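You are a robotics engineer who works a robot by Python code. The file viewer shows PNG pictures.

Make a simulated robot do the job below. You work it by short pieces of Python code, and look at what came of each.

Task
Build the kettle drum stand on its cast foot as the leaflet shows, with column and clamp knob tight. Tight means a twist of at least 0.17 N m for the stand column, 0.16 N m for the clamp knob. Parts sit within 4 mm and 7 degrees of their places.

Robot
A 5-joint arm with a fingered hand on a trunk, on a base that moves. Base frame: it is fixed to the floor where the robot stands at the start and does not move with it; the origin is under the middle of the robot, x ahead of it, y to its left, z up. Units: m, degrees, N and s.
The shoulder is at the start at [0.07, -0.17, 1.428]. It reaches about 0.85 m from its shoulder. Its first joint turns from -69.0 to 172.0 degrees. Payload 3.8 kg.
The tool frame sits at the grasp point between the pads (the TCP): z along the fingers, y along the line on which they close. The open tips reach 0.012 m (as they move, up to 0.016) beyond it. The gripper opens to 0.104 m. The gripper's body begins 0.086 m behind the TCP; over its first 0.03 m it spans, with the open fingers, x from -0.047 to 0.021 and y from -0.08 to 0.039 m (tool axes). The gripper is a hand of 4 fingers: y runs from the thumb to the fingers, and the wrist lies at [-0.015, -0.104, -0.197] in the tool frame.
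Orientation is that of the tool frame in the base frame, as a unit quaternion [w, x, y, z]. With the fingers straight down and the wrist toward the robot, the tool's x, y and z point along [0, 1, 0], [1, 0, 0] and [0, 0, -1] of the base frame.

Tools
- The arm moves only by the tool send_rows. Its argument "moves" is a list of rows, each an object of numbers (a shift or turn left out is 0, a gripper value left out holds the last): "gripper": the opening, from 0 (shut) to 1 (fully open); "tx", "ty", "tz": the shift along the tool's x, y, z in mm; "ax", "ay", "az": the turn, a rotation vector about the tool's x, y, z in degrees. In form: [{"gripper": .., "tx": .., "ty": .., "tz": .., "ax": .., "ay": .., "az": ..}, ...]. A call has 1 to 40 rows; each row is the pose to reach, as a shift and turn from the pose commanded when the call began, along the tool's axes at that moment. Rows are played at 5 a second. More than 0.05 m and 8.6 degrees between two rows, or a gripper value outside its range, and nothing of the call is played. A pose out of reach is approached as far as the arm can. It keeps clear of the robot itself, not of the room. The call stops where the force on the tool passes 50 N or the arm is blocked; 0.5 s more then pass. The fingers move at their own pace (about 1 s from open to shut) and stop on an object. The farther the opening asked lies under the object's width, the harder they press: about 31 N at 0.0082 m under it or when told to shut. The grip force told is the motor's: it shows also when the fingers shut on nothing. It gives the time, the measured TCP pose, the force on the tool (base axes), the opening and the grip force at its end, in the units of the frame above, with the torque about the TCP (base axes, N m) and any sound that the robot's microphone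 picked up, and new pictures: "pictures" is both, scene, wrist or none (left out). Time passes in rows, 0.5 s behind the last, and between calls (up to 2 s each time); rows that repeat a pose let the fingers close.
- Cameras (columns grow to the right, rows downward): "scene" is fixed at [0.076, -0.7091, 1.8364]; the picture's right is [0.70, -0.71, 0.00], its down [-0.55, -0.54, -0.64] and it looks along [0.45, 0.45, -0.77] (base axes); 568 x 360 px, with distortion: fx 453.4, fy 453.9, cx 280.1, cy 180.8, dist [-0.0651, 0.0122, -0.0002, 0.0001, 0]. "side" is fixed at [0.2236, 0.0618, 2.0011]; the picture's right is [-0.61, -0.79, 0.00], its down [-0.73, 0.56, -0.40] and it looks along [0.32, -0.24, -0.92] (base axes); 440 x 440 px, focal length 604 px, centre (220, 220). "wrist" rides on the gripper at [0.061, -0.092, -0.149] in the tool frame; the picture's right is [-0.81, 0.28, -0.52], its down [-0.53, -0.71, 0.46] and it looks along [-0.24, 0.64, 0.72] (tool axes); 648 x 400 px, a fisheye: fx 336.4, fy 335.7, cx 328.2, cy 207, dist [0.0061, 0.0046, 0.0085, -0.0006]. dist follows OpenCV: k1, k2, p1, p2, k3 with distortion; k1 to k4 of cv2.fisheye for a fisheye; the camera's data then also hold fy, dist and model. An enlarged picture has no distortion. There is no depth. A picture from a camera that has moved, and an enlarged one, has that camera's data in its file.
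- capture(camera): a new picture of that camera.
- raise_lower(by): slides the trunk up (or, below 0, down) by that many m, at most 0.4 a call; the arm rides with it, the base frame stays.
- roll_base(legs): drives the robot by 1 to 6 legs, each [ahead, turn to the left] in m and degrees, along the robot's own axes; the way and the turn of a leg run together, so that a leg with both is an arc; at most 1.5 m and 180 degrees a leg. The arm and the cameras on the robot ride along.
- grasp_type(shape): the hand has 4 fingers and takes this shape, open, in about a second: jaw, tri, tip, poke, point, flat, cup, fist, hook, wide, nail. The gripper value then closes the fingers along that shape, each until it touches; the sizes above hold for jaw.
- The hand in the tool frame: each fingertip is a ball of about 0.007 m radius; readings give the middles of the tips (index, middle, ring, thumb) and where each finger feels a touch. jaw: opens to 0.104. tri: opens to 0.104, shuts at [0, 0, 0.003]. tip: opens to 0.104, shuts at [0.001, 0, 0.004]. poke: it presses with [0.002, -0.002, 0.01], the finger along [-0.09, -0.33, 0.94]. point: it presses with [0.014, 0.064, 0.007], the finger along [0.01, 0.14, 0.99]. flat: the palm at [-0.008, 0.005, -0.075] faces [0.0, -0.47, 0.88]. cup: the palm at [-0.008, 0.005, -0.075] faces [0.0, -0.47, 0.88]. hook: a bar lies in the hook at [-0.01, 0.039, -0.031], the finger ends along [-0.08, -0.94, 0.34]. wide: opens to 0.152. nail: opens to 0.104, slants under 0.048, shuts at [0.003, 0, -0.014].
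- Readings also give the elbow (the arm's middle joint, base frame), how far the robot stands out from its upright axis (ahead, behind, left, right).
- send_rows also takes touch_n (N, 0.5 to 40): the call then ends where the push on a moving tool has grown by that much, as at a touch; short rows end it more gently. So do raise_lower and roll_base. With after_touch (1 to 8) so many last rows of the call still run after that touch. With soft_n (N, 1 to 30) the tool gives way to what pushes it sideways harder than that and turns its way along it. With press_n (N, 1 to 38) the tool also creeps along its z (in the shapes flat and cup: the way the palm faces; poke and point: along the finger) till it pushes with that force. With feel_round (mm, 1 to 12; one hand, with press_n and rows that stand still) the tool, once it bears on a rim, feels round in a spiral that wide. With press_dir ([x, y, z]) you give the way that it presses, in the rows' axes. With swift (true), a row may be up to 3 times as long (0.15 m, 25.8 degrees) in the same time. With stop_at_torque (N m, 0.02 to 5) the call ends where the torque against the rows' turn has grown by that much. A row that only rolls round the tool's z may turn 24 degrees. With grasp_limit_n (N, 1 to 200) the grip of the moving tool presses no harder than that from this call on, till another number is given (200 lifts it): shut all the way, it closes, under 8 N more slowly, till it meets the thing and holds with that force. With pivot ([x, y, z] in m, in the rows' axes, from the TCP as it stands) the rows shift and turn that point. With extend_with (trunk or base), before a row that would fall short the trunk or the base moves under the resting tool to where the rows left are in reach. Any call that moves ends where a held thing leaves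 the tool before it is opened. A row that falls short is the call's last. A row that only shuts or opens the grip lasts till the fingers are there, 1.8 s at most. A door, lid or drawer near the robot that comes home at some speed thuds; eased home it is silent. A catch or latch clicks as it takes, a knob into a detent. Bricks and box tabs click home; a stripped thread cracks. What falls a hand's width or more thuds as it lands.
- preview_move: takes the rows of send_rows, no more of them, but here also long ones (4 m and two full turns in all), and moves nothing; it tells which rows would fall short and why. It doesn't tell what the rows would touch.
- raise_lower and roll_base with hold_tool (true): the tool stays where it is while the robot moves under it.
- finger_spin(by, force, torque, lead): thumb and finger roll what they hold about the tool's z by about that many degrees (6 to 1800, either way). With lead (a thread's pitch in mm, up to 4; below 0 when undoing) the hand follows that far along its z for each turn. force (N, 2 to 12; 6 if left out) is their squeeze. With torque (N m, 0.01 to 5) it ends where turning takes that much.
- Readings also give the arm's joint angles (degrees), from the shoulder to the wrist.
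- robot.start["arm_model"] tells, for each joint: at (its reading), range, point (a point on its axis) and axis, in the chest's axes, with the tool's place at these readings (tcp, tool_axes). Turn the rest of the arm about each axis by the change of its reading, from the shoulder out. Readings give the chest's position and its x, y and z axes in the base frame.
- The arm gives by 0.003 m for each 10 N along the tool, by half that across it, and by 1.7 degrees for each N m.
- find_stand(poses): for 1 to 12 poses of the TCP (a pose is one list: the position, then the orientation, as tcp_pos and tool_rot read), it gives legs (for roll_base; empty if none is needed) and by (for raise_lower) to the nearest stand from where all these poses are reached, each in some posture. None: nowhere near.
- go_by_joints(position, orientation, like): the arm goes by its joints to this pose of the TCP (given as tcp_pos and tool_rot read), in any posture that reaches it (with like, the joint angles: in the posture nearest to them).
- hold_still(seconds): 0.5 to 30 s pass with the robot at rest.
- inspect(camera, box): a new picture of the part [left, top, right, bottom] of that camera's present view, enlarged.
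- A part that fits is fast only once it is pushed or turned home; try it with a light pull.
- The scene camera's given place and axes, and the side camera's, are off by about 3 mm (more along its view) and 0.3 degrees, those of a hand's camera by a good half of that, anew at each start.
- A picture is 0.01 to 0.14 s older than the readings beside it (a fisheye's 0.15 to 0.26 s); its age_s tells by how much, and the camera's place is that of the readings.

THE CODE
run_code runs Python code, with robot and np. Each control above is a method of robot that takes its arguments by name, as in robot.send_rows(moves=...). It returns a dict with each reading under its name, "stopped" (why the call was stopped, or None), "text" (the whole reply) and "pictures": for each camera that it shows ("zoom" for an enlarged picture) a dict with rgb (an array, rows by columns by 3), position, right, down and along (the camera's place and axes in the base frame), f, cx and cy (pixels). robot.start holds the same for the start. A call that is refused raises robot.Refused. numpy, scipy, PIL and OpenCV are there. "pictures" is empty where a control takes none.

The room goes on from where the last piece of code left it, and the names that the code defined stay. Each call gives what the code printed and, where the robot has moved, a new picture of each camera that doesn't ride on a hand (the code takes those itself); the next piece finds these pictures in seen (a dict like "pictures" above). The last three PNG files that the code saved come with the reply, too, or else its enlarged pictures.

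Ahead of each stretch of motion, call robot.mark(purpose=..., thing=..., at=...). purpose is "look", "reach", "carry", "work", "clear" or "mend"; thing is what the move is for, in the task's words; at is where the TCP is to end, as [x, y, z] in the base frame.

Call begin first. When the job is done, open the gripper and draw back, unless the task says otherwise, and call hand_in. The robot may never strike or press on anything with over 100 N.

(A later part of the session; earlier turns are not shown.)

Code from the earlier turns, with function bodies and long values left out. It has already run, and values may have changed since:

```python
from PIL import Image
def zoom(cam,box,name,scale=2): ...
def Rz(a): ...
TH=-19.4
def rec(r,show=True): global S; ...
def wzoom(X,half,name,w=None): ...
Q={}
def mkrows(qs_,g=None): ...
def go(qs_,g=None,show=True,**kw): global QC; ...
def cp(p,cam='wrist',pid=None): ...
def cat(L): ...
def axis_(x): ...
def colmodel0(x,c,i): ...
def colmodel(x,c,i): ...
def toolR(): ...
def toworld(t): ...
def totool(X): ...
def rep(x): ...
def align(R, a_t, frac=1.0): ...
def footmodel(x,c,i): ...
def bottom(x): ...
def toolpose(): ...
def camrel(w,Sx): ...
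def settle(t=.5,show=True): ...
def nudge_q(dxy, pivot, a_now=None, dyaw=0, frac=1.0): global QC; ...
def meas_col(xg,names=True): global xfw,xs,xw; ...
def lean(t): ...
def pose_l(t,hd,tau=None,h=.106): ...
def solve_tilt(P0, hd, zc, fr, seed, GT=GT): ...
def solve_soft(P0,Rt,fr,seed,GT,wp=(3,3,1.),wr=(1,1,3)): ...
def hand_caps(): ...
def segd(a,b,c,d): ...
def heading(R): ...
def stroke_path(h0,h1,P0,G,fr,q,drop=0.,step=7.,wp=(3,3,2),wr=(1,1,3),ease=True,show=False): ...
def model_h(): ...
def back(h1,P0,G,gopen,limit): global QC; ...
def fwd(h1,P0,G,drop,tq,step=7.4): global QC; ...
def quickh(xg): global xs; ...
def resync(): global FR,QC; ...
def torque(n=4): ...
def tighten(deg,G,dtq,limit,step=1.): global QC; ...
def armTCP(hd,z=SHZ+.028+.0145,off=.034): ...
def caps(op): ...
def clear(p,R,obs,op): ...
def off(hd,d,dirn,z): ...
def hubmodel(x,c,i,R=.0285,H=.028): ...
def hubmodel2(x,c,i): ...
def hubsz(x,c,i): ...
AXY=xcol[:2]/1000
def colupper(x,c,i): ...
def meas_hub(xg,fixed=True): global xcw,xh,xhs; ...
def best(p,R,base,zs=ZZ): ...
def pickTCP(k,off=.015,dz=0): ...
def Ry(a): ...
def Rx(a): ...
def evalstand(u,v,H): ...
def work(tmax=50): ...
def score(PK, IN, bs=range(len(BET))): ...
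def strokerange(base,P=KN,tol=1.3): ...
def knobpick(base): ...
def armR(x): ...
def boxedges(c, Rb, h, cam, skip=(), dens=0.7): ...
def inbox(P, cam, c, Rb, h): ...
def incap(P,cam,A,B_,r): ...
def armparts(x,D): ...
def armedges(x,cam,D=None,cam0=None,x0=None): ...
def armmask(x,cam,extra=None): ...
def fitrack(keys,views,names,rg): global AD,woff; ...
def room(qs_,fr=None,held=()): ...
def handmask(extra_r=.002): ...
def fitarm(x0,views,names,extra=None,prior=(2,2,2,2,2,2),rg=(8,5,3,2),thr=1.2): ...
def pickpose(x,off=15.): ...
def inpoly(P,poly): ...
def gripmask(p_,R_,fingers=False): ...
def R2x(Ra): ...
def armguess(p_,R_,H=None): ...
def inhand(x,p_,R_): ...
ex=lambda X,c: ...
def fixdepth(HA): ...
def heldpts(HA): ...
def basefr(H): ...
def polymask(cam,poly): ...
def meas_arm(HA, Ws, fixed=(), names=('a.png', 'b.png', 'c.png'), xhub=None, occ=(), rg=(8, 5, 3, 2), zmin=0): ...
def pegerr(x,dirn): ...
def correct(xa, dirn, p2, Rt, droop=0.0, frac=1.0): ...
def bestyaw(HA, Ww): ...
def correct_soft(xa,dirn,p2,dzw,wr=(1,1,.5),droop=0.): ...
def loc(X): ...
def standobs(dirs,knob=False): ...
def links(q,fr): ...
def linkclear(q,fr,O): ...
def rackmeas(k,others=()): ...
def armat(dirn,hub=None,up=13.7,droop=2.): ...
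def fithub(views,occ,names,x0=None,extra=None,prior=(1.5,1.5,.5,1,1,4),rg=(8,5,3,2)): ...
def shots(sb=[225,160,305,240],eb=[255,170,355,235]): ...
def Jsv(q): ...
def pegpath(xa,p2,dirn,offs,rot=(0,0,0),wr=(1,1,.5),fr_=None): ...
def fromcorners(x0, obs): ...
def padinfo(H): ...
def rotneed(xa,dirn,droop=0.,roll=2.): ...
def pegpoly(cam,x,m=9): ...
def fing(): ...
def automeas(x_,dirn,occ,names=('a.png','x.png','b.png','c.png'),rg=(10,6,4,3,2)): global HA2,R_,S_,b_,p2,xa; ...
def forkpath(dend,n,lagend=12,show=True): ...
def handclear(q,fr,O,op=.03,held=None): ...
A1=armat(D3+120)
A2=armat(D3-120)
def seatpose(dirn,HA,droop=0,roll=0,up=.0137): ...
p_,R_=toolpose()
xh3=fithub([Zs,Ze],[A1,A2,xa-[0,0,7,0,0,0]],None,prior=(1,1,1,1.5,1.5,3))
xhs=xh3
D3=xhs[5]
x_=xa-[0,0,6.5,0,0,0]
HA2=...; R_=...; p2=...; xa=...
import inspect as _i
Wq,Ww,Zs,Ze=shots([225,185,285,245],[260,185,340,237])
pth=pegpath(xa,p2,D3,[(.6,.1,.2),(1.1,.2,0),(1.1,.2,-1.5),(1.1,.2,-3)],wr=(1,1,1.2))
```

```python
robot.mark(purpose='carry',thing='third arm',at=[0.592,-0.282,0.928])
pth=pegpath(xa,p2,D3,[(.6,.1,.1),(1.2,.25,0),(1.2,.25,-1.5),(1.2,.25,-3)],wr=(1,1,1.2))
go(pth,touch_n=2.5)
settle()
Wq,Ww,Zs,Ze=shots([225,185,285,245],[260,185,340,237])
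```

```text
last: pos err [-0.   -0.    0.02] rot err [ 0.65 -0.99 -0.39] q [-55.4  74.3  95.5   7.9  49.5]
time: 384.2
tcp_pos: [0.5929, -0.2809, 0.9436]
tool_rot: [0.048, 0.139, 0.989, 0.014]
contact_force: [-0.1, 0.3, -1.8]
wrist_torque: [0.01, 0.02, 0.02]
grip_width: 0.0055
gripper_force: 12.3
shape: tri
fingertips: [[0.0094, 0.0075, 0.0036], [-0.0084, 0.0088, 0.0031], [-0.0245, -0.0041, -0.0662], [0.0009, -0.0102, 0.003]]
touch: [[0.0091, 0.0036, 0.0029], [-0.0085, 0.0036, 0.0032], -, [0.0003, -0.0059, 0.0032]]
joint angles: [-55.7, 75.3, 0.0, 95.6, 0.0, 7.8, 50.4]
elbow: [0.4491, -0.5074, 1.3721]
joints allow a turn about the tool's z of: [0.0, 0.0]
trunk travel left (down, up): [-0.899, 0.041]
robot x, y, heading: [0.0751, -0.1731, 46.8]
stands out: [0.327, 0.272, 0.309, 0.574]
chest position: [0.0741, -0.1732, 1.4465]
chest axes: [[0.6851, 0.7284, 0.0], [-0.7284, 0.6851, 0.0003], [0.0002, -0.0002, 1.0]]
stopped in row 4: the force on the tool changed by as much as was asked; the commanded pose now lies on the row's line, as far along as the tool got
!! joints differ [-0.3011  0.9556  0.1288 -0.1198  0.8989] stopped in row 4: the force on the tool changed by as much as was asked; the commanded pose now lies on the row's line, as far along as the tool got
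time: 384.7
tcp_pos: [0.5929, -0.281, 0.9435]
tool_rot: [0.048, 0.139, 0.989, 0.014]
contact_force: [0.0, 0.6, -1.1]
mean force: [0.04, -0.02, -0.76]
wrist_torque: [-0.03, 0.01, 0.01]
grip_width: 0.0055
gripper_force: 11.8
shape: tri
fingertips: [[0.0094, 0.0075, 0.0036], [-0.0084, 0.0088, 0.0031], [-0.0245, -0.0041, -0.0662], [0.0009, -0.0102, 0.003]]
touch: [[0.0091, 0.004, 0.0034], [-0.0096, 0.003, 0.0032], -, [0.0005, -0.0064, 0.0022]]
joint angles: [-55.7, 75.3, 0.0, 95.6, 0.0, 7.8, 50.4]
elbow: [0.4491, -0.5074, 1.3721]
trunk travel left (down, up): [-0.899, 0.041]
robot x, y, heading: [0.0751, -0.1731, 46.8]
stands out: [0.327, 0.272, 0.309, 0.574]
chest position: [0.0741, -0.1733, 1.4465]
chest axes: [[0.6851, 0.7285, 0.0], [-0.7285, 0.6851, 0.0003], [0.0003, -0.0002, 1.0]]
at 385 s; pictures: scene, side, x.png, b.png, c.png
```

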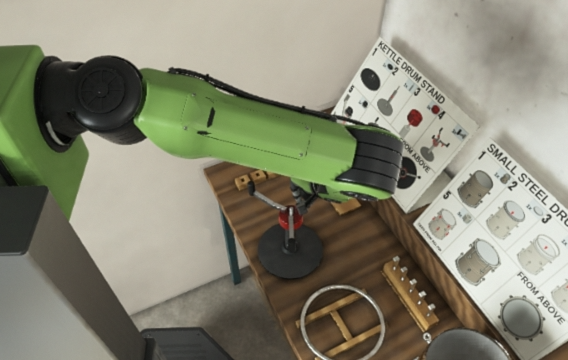

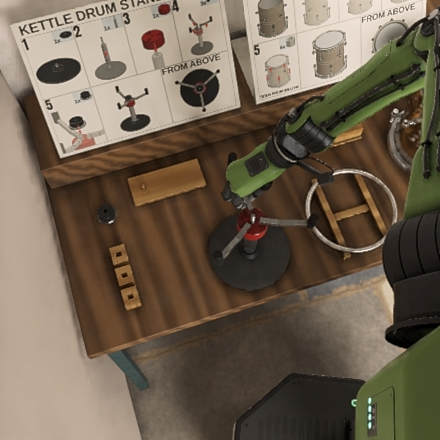

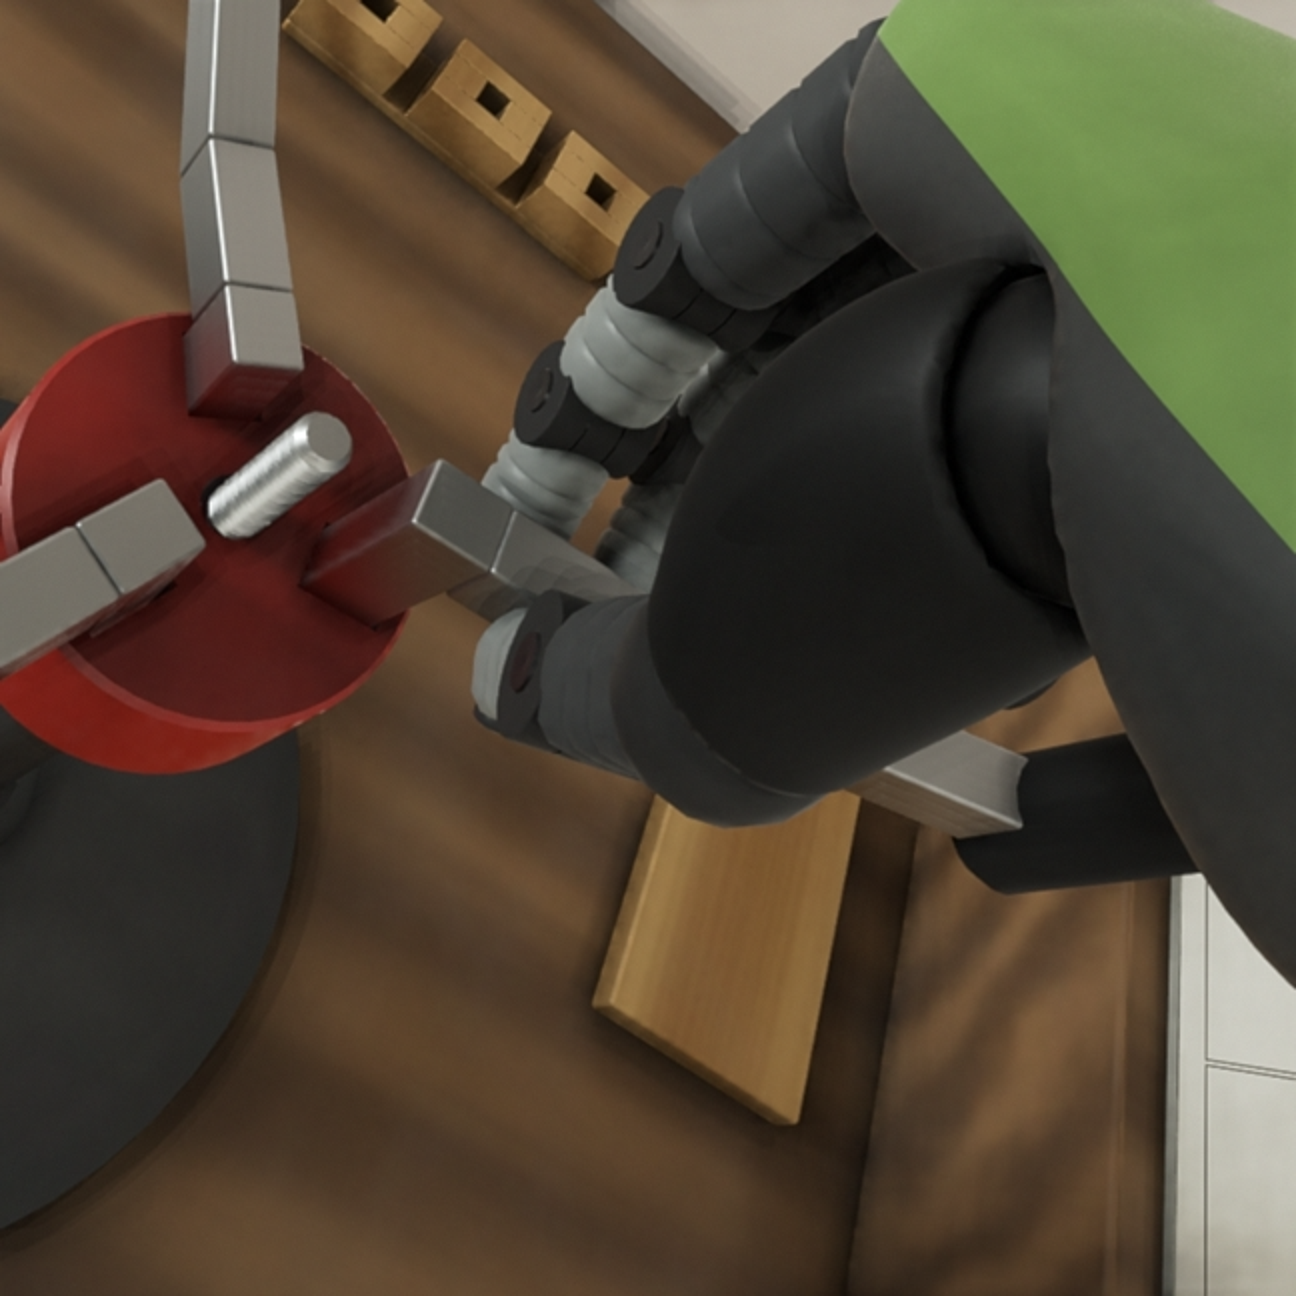

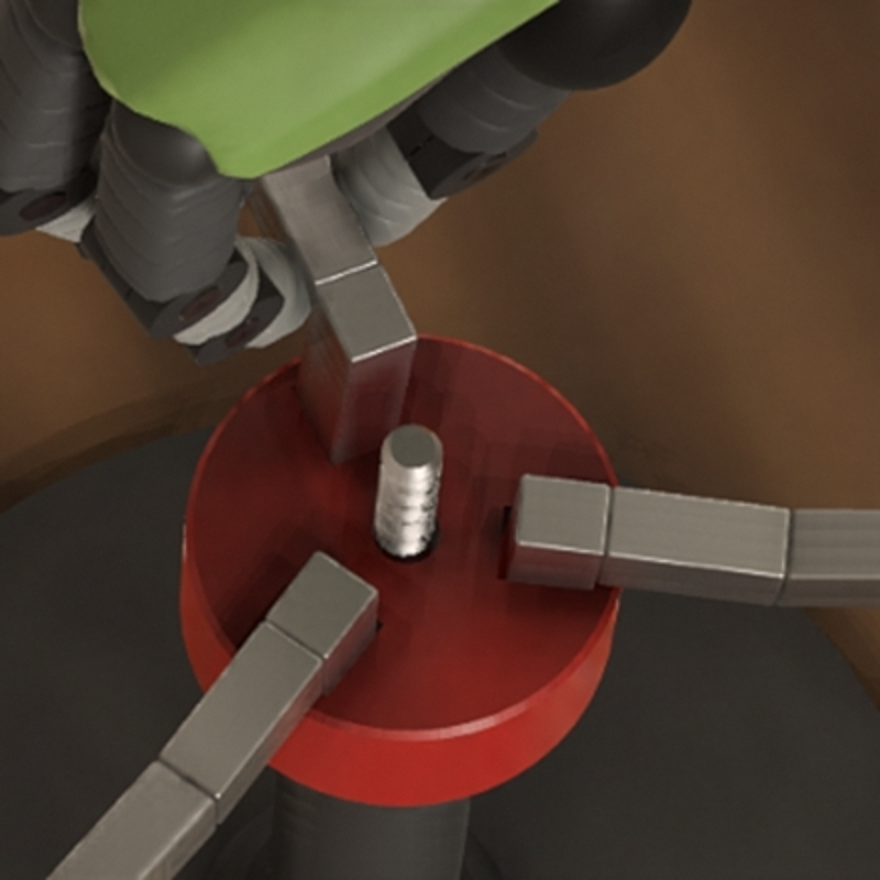

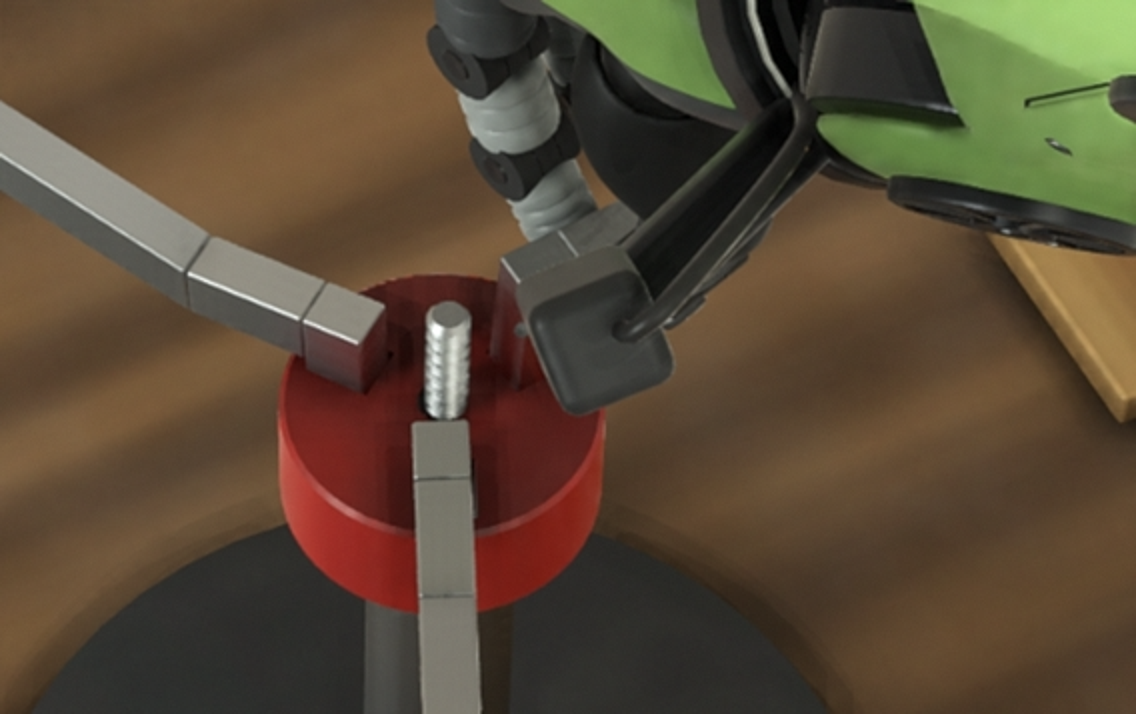

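```python
resync()
try:
    xa_,HA3,p3,R3,xw=meas_arm(HA2,[Wq,Ww],occ=[A1,A2],zmin=0.9185)
    pegerr(xa_,xw[5]);print(xa_)
except Exception as e:
    import traceback;traceback.print_exc()
p_,R_=toolpose()
Z=wzoom(np.r_[AXY[0]+.019,AXY[1]-.005,.917],40,'d.png')
```

```text
fit [ 556.56 -269.71  916.37   -0.48    0.48    5.38] sd [0.04 0.06 0.12 0.13 0.16 0.23] inliers 93 of 98
wrist offset [-1.2449 -1.7832  0.3492] socket heading 5.375868038002232
fit [ 574.2  -277.48  946.42    4.81    0.65    2.64] sd [0.13 0.13 0.24 0.06 0.1  0.18] inliers 195 of 220
fit [ 574.1  -277.57  946.59    4.83    0.71    2.49] sd [0.12 0.12 0.22 0.05 0.1  0.16] inliers 196 of 218
in hand [18.3271 -0.7746 -3.9063] [-0.2398  6.0995 -1.135 ]
peg end - socket (radial, tangential, up) mm [ 0.2045  0.0948 -3.0909] yaw -0.55 droop 0.71 roll 2.49
[ 574.1011 -277.5745  946.5924    4.8306    0.7068    2.4943]
at 385 s; pictures: a.png, b.png, d.png
```

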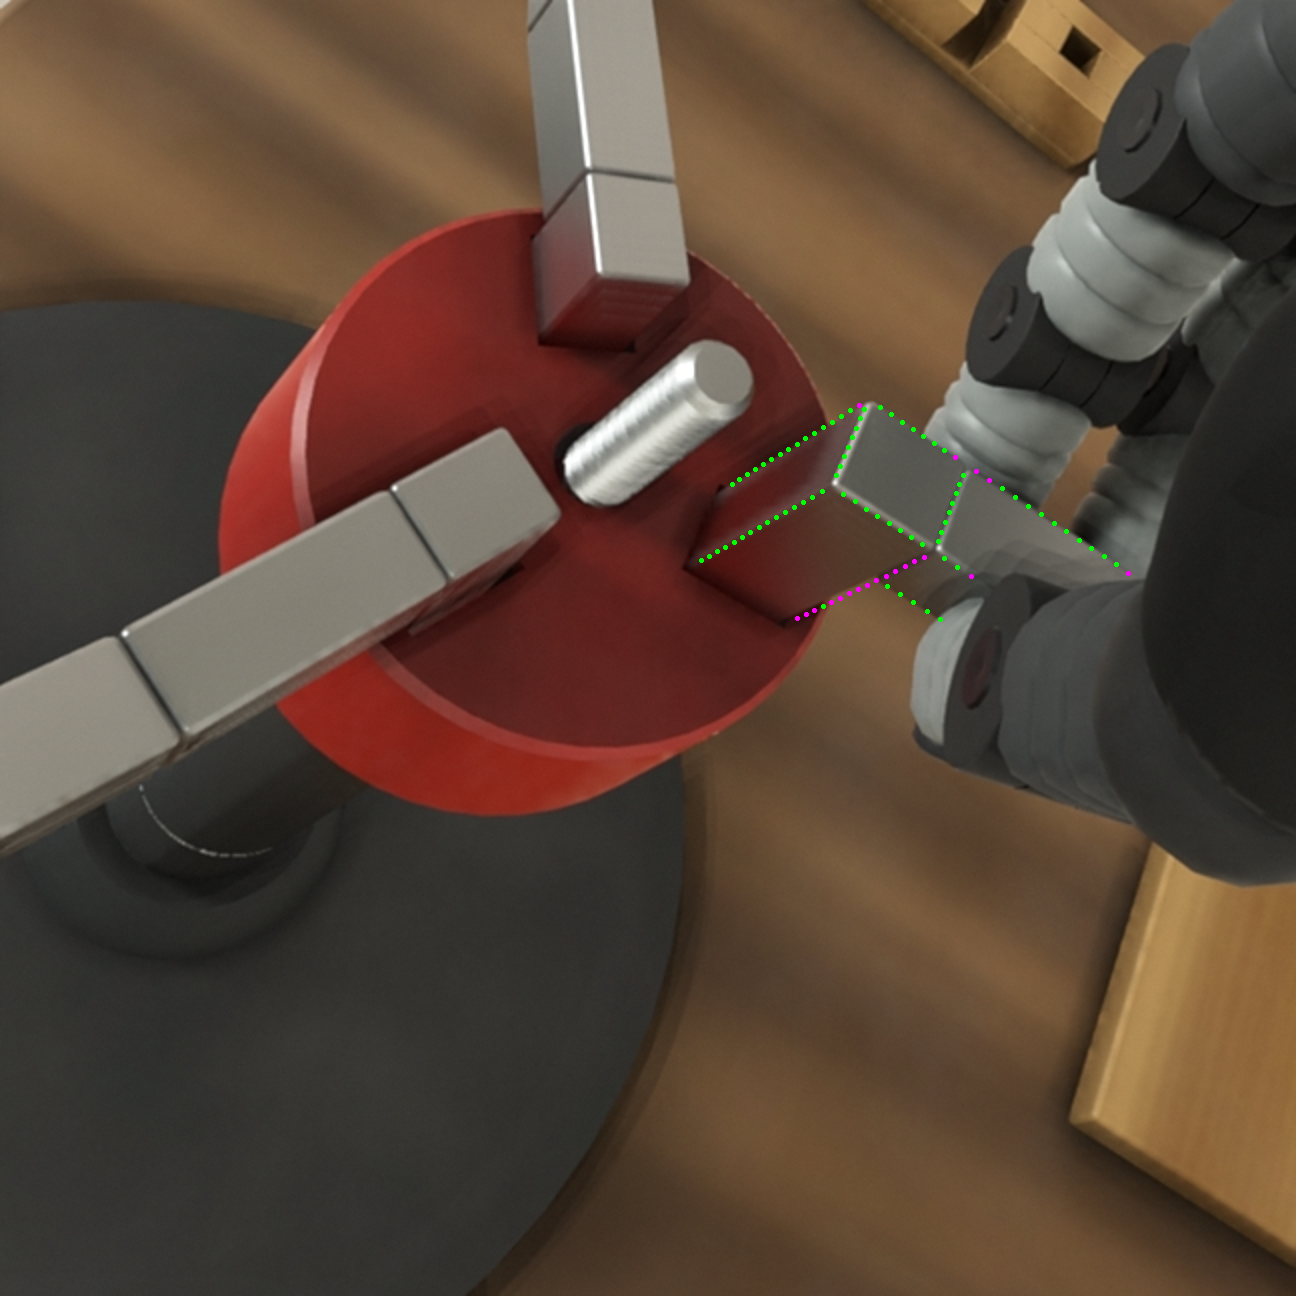

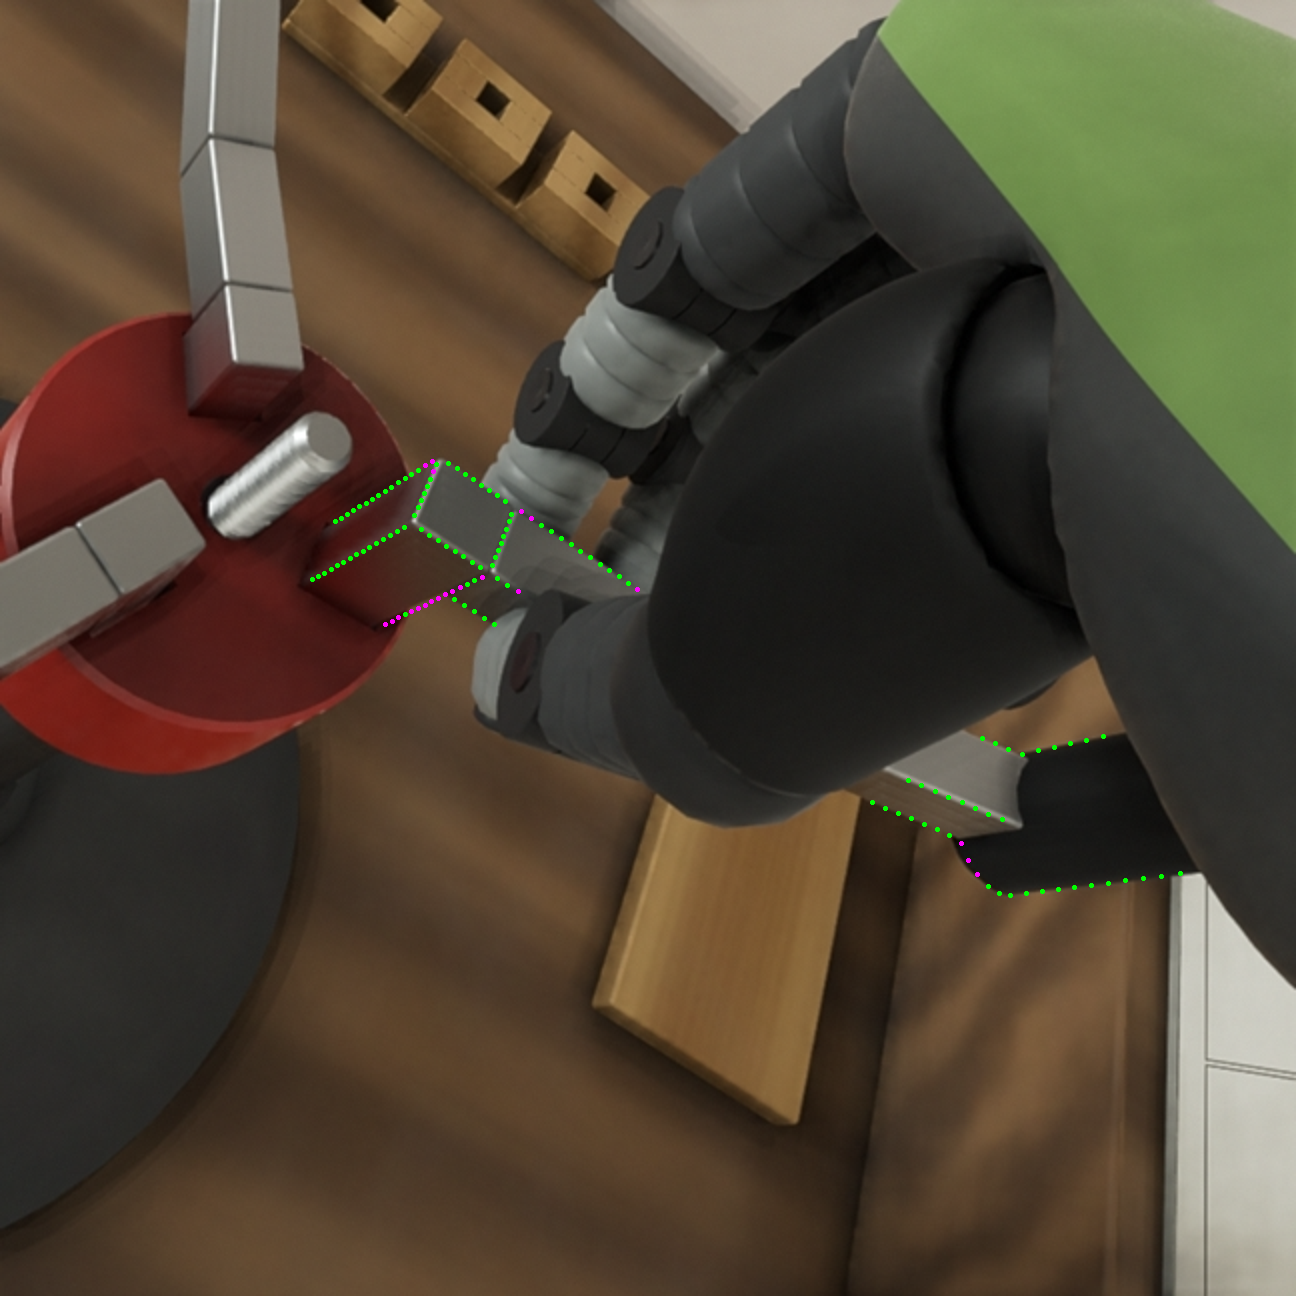

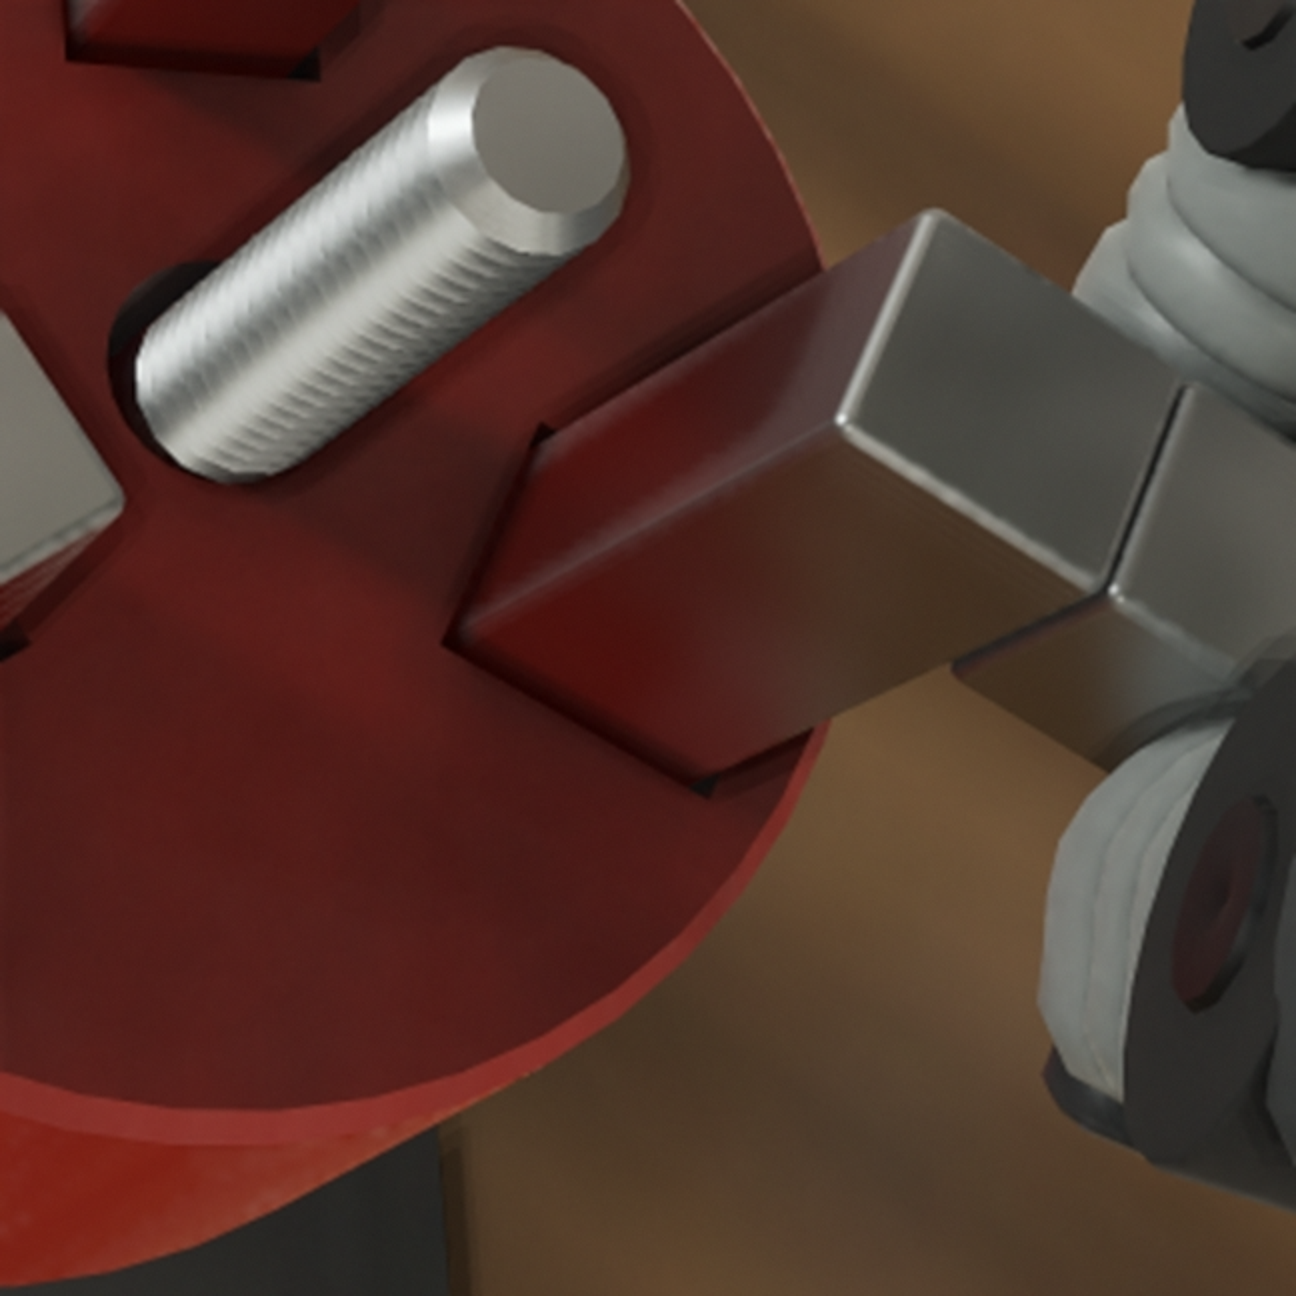

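```python
xa,HA2,p2=xa_,HA3,p3;D3=5.2
rec(robot.raise_lower(by=-.0185,touch_n=4));settle();resync()
Wq,Ww,Zs,Ze=shots([225,185,285,245],[260,185,340,237])
```

```text
time: 386.5
tcp_pos: [0.5932, -0.2814, 0.9288]
tool_rot: [0.048, 0.139, 0.989, 0.014]
contact_force: [-0.5, 0.0, -0.4]
wrist_torque: [-0.04, 0.01, -0.01]
grip_width: 0.0046
gripper_force: 11.6
shape: tri
fingertips: [[0.0101, 0.0093, 0.0032], [-0.0089, 0.0108, 0.0038], [-0.0245, -0.0041, -0.0662], [0.0009, -0.0102, 0.003]]
touch: [[0.0107, 0.0045, 0.0041], [-0.009, 0.0045, 0.0036], -, [0.0015, -0.0058, 0.0031]]
joint angles: [-55.7, 75.2, 0.0, 95.6, 0.0, 7.9, 50.3]
elbow: [0.447, -0.5043, 1.355]
trunk travel left (down, up): [-0.883, 0.057]
robot x, y, heading: [0.0751, -0.1731, 46.8]
stands out: [0.326, 0.272, 0.309, 0.574]
chest position: [0.0755, -0.1743, 1.4308]
chest axes: [[0.6851, 0.7284, -0.0003], [-0.7284, 0.6851, 0.0006], [0.0006, -0.0002, 1.0]]
stopped: the force on the tool changed by as much as was asked; the commanded pose is now the measured one
time: 387.0
tcp_pos: [0.593, -0.2815, 0.9289]
tool_rot: [0.048, 0.139, 0.989, 0.014]
contact_force: [-0.4, 0.9, 0.1]
mean force: [0.65, 0.38, -0.06]
wrist_torque: [0.02, 0.02, 0.02]
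grip_width: 0.0046
gripper_force: 12.0
shape: tri
fingertips: [[0.0101, 0.0093, 0.0032], [-0.0089, 0.0108, 0.0038], [-0.0245, -0.0041, -0.0662], [0.0009, -0.0102, 0.003]]
touch: [[0.0106, 0.0037, 0.0042], [-0.0086, 0.0051, 0.004], -, [0.0005, -0.0057, 0.0033]]
joint angles: [-55.7, 75.3, 0.0, 95.6, 0.0, 7.8, 50.3]
elbow: [0.447, -0.5043, 1.355]
trunk travel left (down, up): [-0.883, 0.057]
robot x, y, heading: [0.0751, -0.1731, 46.8]
stands out: [0.326, 0.272, 0.309, 0.574]
chest position: [0.0751, -0.1743, 1.4308]
chest axes: [[0.6851, 0.7285, -0.0001], [-0.7285, 0.6851, 0.0004], [0.0004, -0.0002, 1.0]]
at 387 s; pictures: scene, side, x.png, b.png, c.png
```

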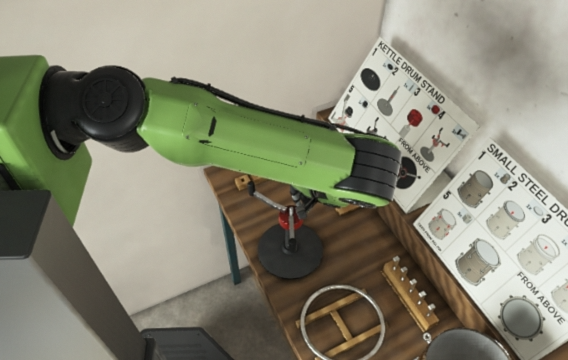

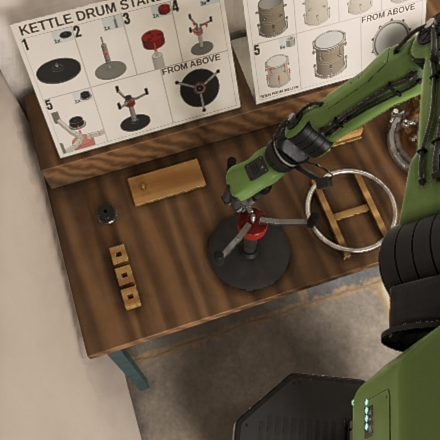

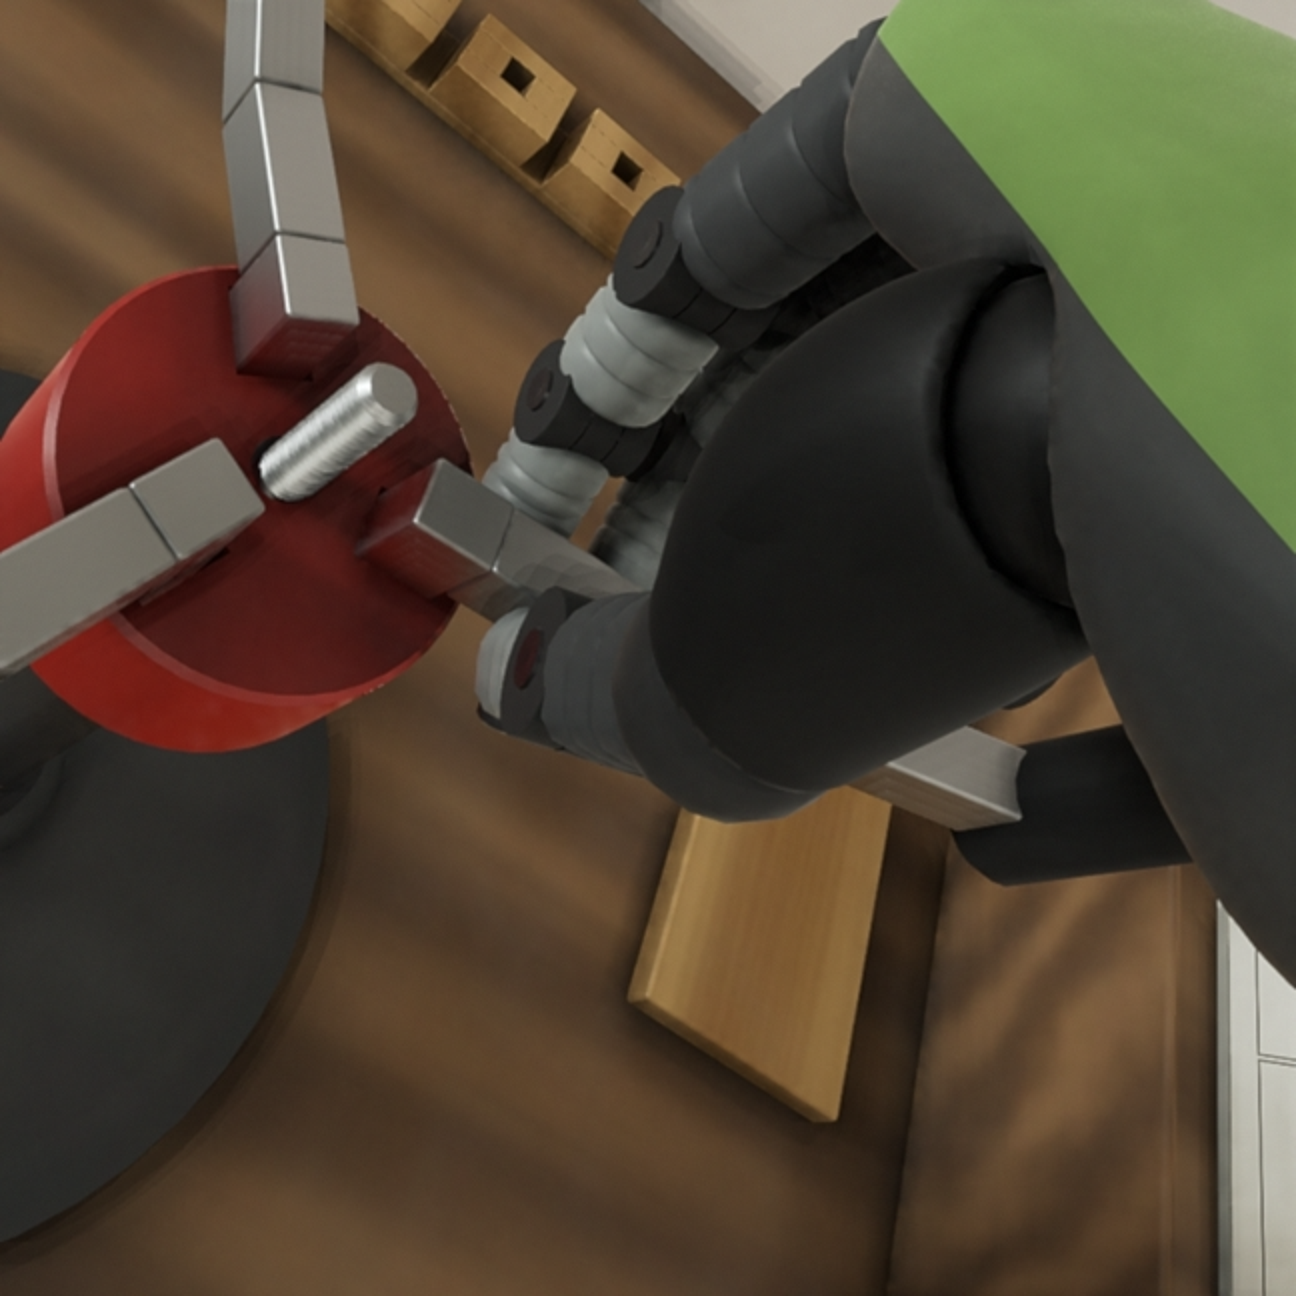

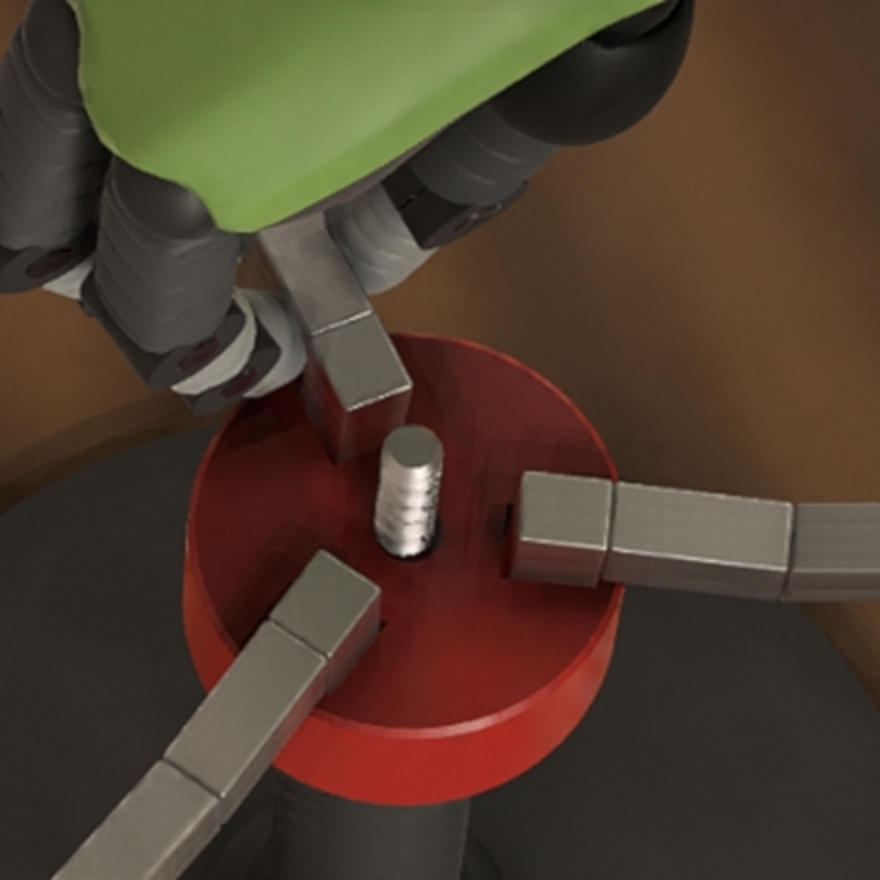

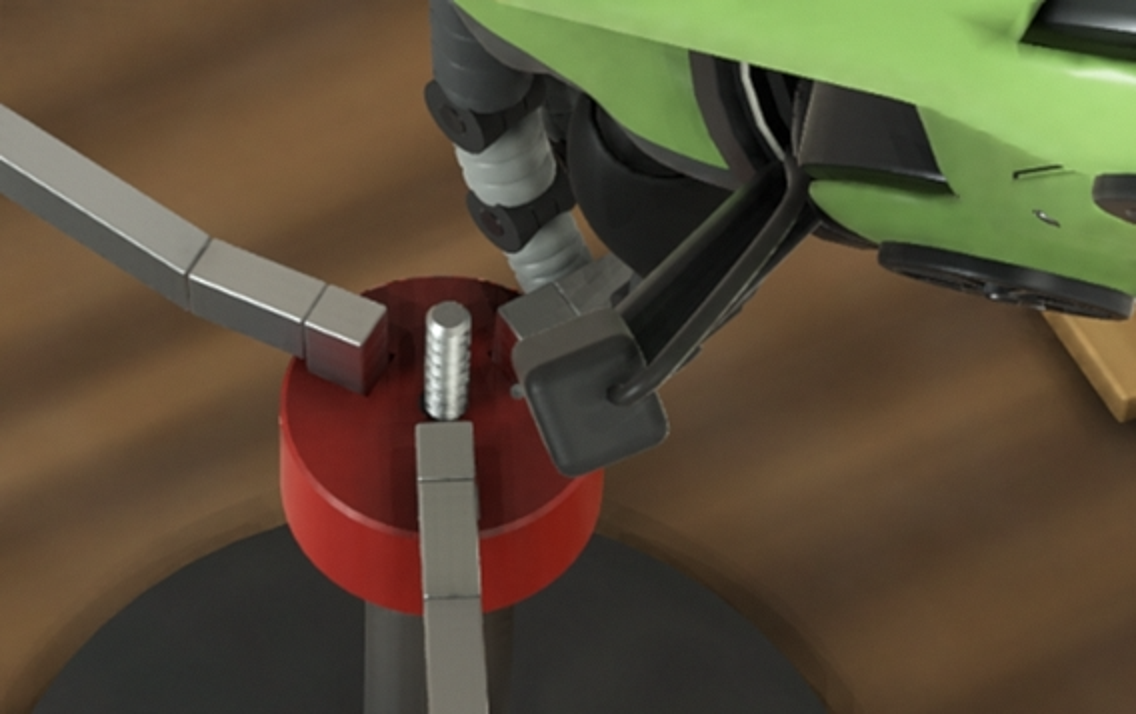

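```python
xa,HA2,p2,R3,xw=meas_arm(HA2,[Wq,Ww],occ=[A1,A2],zmin=0.9185)
pegerr(xa,xw[5]);print(xa,A1,A2)
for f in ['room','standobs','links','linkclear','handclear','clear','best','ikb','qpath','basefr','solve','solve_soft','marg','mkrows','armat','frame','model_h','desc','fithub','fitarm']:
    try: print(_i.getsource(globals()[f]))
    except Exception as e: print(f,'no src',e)
print(Q)
```

```text
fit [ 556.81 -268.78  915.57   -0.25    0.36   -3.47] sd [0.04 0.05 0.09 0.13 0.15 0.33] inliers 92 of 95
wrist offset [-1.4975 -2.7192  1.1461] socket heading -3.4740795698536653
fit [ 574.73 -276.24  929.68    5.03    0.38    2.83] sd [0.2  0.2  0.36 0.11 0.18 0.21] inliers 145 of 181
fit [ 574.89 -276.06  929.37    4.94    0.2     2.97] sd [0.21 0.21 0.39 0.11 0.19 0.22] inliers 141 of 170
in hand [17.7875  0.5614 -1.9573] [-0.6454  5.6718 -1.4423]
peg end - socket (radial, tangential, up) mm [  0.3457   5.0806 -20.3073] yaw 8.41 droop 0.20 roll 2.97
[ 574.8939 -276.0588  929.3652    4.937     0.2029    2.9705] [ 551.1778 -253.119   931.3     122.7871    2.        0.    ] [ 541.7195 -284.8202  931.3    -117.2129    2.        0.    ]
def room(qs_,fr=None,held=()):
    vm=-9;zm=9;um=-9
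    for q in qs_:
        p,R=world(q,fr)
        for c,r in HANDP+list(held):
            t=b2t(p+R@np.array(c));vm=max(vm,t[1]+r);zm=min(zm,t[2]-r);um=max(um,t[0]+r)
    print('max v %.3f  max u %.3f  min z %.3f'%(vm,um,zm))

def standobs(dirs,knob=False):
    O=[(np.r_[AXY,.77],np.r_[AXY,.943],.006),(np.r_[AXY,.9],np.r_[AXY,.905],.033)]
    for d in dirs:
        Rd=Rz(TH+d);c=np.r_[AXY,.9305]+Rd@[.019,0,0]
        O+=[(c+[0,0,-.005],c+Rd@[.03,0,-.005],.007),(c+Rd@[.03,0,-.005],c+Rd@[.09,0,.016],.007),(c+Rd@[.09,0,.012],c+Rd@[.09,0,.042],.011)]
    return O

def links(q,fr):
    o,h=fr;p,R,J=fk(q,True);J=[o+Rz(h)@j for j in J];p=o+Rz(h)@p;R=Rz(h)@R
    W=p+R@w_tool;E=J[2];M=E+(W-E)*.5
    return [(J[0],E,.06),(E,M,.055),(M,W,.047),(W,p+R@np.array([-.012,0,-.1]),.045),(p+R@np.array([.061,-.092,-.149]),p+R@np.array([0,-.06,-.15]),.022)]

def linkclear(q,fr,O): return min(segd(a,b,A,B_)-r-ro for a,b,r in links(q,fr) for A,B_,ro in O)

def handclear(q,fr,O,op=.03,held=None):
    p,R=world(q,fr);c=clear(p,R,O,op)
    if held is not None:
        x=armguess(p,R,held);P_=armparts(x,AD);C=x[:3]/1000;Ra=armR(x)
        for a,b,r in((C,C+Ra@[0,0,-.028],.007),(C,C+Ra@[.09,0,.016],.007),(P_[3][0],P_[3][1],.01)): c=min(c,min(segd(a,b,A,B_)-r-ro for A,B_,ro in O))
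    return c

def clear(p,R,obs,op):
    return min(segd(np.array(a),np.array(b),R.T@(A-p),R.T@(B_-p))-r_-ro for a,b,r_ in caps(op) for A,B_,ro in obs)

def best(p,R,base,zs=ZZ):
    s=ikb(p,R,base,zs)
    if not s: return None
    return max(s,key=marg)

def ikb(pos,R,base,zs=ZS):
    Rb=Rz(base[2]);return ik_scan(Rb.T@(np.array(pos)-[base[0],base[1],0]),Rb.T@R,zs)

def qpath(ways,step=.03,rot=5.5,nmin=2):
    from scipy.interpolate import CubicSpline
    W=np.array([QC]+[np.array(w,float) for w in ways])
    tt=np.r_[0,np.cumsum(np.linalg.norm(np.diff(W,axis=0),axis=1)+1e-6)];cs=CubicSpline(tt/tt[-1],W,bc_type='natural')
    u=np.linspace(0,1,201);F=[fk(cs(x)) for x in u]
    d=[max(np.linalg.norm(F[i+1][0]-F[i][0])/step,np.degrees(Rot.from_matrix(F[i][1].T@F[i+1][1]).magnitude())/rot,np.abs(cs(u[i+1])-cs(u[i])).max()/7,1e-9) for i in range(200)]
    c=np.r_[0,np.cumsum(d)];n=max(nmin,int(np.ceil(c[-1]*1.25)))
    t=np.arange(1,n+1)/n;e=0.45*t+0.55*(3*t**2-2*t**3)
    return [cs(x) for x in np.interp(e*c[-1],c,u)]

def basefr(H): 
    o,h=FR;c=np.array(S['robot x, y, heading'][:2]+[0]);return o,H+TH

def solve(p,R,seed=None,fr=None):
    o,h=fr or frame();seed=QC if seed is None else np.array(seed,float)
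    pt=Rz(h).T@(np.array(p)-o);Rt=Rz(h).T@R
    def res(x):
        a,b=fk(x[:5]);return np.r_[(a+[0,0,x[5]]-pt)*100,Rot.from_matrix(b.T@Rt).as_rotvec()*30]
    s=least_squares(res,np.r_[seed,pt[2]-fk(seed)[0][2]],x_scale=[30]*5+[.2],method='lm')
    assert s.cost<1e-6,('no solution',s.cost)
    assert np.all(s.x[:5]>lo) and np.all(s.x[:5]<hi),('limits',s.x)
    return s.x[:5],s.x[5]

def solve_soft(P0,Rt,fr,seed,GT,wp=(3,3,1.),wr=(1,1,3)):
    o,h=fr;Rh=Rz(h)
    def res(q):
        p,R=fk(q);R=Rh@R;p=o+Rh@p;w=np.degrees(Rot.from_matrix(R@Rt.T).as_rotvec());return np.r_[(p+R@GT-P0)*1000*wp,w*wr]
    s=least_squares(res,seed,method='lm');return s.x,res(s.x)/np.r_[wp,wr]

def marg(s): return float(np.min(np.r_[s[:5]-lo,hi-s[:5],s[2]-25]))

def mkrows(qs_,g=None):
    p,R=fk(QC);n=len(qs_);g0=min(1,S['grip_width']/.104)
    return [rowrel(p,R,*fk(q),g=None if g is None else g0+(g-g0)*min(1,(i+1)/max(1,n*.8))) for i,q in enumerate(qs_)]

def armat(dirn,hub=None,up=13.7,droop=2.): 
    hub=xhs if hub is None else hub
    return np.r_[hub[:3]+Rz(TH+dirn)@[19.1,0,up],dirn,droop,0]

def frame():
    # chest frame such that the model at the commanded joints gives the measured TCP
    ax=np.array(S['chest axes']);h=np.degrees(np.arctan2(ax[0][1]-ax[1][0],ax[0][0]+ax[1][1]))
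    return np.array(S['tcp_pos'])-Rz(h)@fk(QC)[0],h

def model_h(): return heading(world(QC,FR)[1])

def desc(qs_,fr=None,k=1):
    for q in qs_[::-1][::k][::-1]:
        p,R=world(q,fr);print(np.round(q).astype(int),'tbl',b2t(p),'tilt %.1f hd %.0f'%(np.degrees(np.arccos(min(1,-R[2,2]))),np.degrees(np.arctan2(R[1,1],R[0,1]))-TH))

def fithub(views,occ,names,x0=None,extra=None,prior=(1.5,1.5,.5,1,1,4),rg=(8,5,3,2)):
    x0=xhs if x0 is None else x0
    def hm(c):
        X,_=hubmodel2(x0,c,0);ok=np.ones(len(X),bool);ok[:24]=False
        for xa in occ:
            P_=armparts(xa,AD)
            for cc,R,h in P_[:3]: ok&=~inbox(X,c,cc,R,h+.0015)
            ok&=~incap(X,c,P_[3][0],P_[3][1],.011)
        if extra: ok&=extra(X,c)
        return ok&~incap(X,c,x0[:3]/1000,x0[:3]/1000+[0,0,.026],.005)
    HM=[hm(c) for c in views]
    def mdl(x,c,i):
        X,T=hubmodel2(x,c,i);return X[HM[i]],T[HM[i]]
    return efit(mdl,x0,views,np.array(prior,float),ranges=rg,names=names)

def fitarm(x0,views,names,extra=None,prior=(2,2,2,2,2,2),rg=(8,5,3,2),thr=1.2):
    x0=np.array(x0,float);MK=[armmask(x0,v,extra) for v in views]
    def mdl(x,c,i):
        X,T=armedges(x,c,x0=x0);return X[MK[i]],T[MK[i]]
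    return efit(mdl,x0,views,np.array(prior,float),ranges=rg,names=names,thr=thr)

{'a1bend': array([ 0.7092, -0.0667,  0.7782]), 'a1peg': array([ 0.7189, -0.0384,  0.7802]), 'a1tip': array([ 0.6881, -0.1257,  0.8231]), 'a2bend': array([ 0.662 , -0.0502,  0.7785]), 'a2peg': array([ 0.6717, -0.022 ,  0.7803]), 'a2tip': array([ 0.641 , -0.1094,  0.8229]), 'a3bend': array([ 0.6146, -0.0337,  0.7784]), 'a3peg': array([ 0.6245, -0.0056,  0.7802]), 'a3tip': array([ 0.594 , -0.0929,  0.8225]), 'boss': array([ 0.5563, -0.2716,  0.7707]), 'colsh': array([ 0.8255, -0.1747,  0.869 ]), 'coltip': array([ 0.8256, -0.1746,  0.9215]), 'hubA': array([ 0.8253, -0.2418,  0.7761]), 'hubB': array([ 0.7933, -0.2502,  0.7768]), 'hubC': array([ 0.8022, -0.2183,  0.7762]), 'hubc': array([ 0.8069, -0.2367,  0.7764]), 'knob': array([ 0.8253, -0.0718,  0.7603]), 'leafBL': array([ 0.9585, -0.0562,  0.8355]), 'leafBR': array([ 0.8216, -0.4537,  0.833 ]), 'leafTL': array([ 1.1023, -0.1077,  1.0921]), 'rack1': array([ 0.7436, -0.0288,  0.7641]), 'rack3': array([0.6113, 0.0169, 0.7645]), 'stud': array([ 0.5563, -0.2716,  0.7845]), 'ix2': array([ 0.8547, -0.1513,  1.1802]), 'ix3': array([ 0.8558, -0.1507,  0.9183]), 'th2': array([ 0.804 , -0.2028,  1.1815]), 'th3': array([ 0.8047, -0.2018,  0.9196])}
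at 387 s; pictures: h.png, a.png, b.png
```

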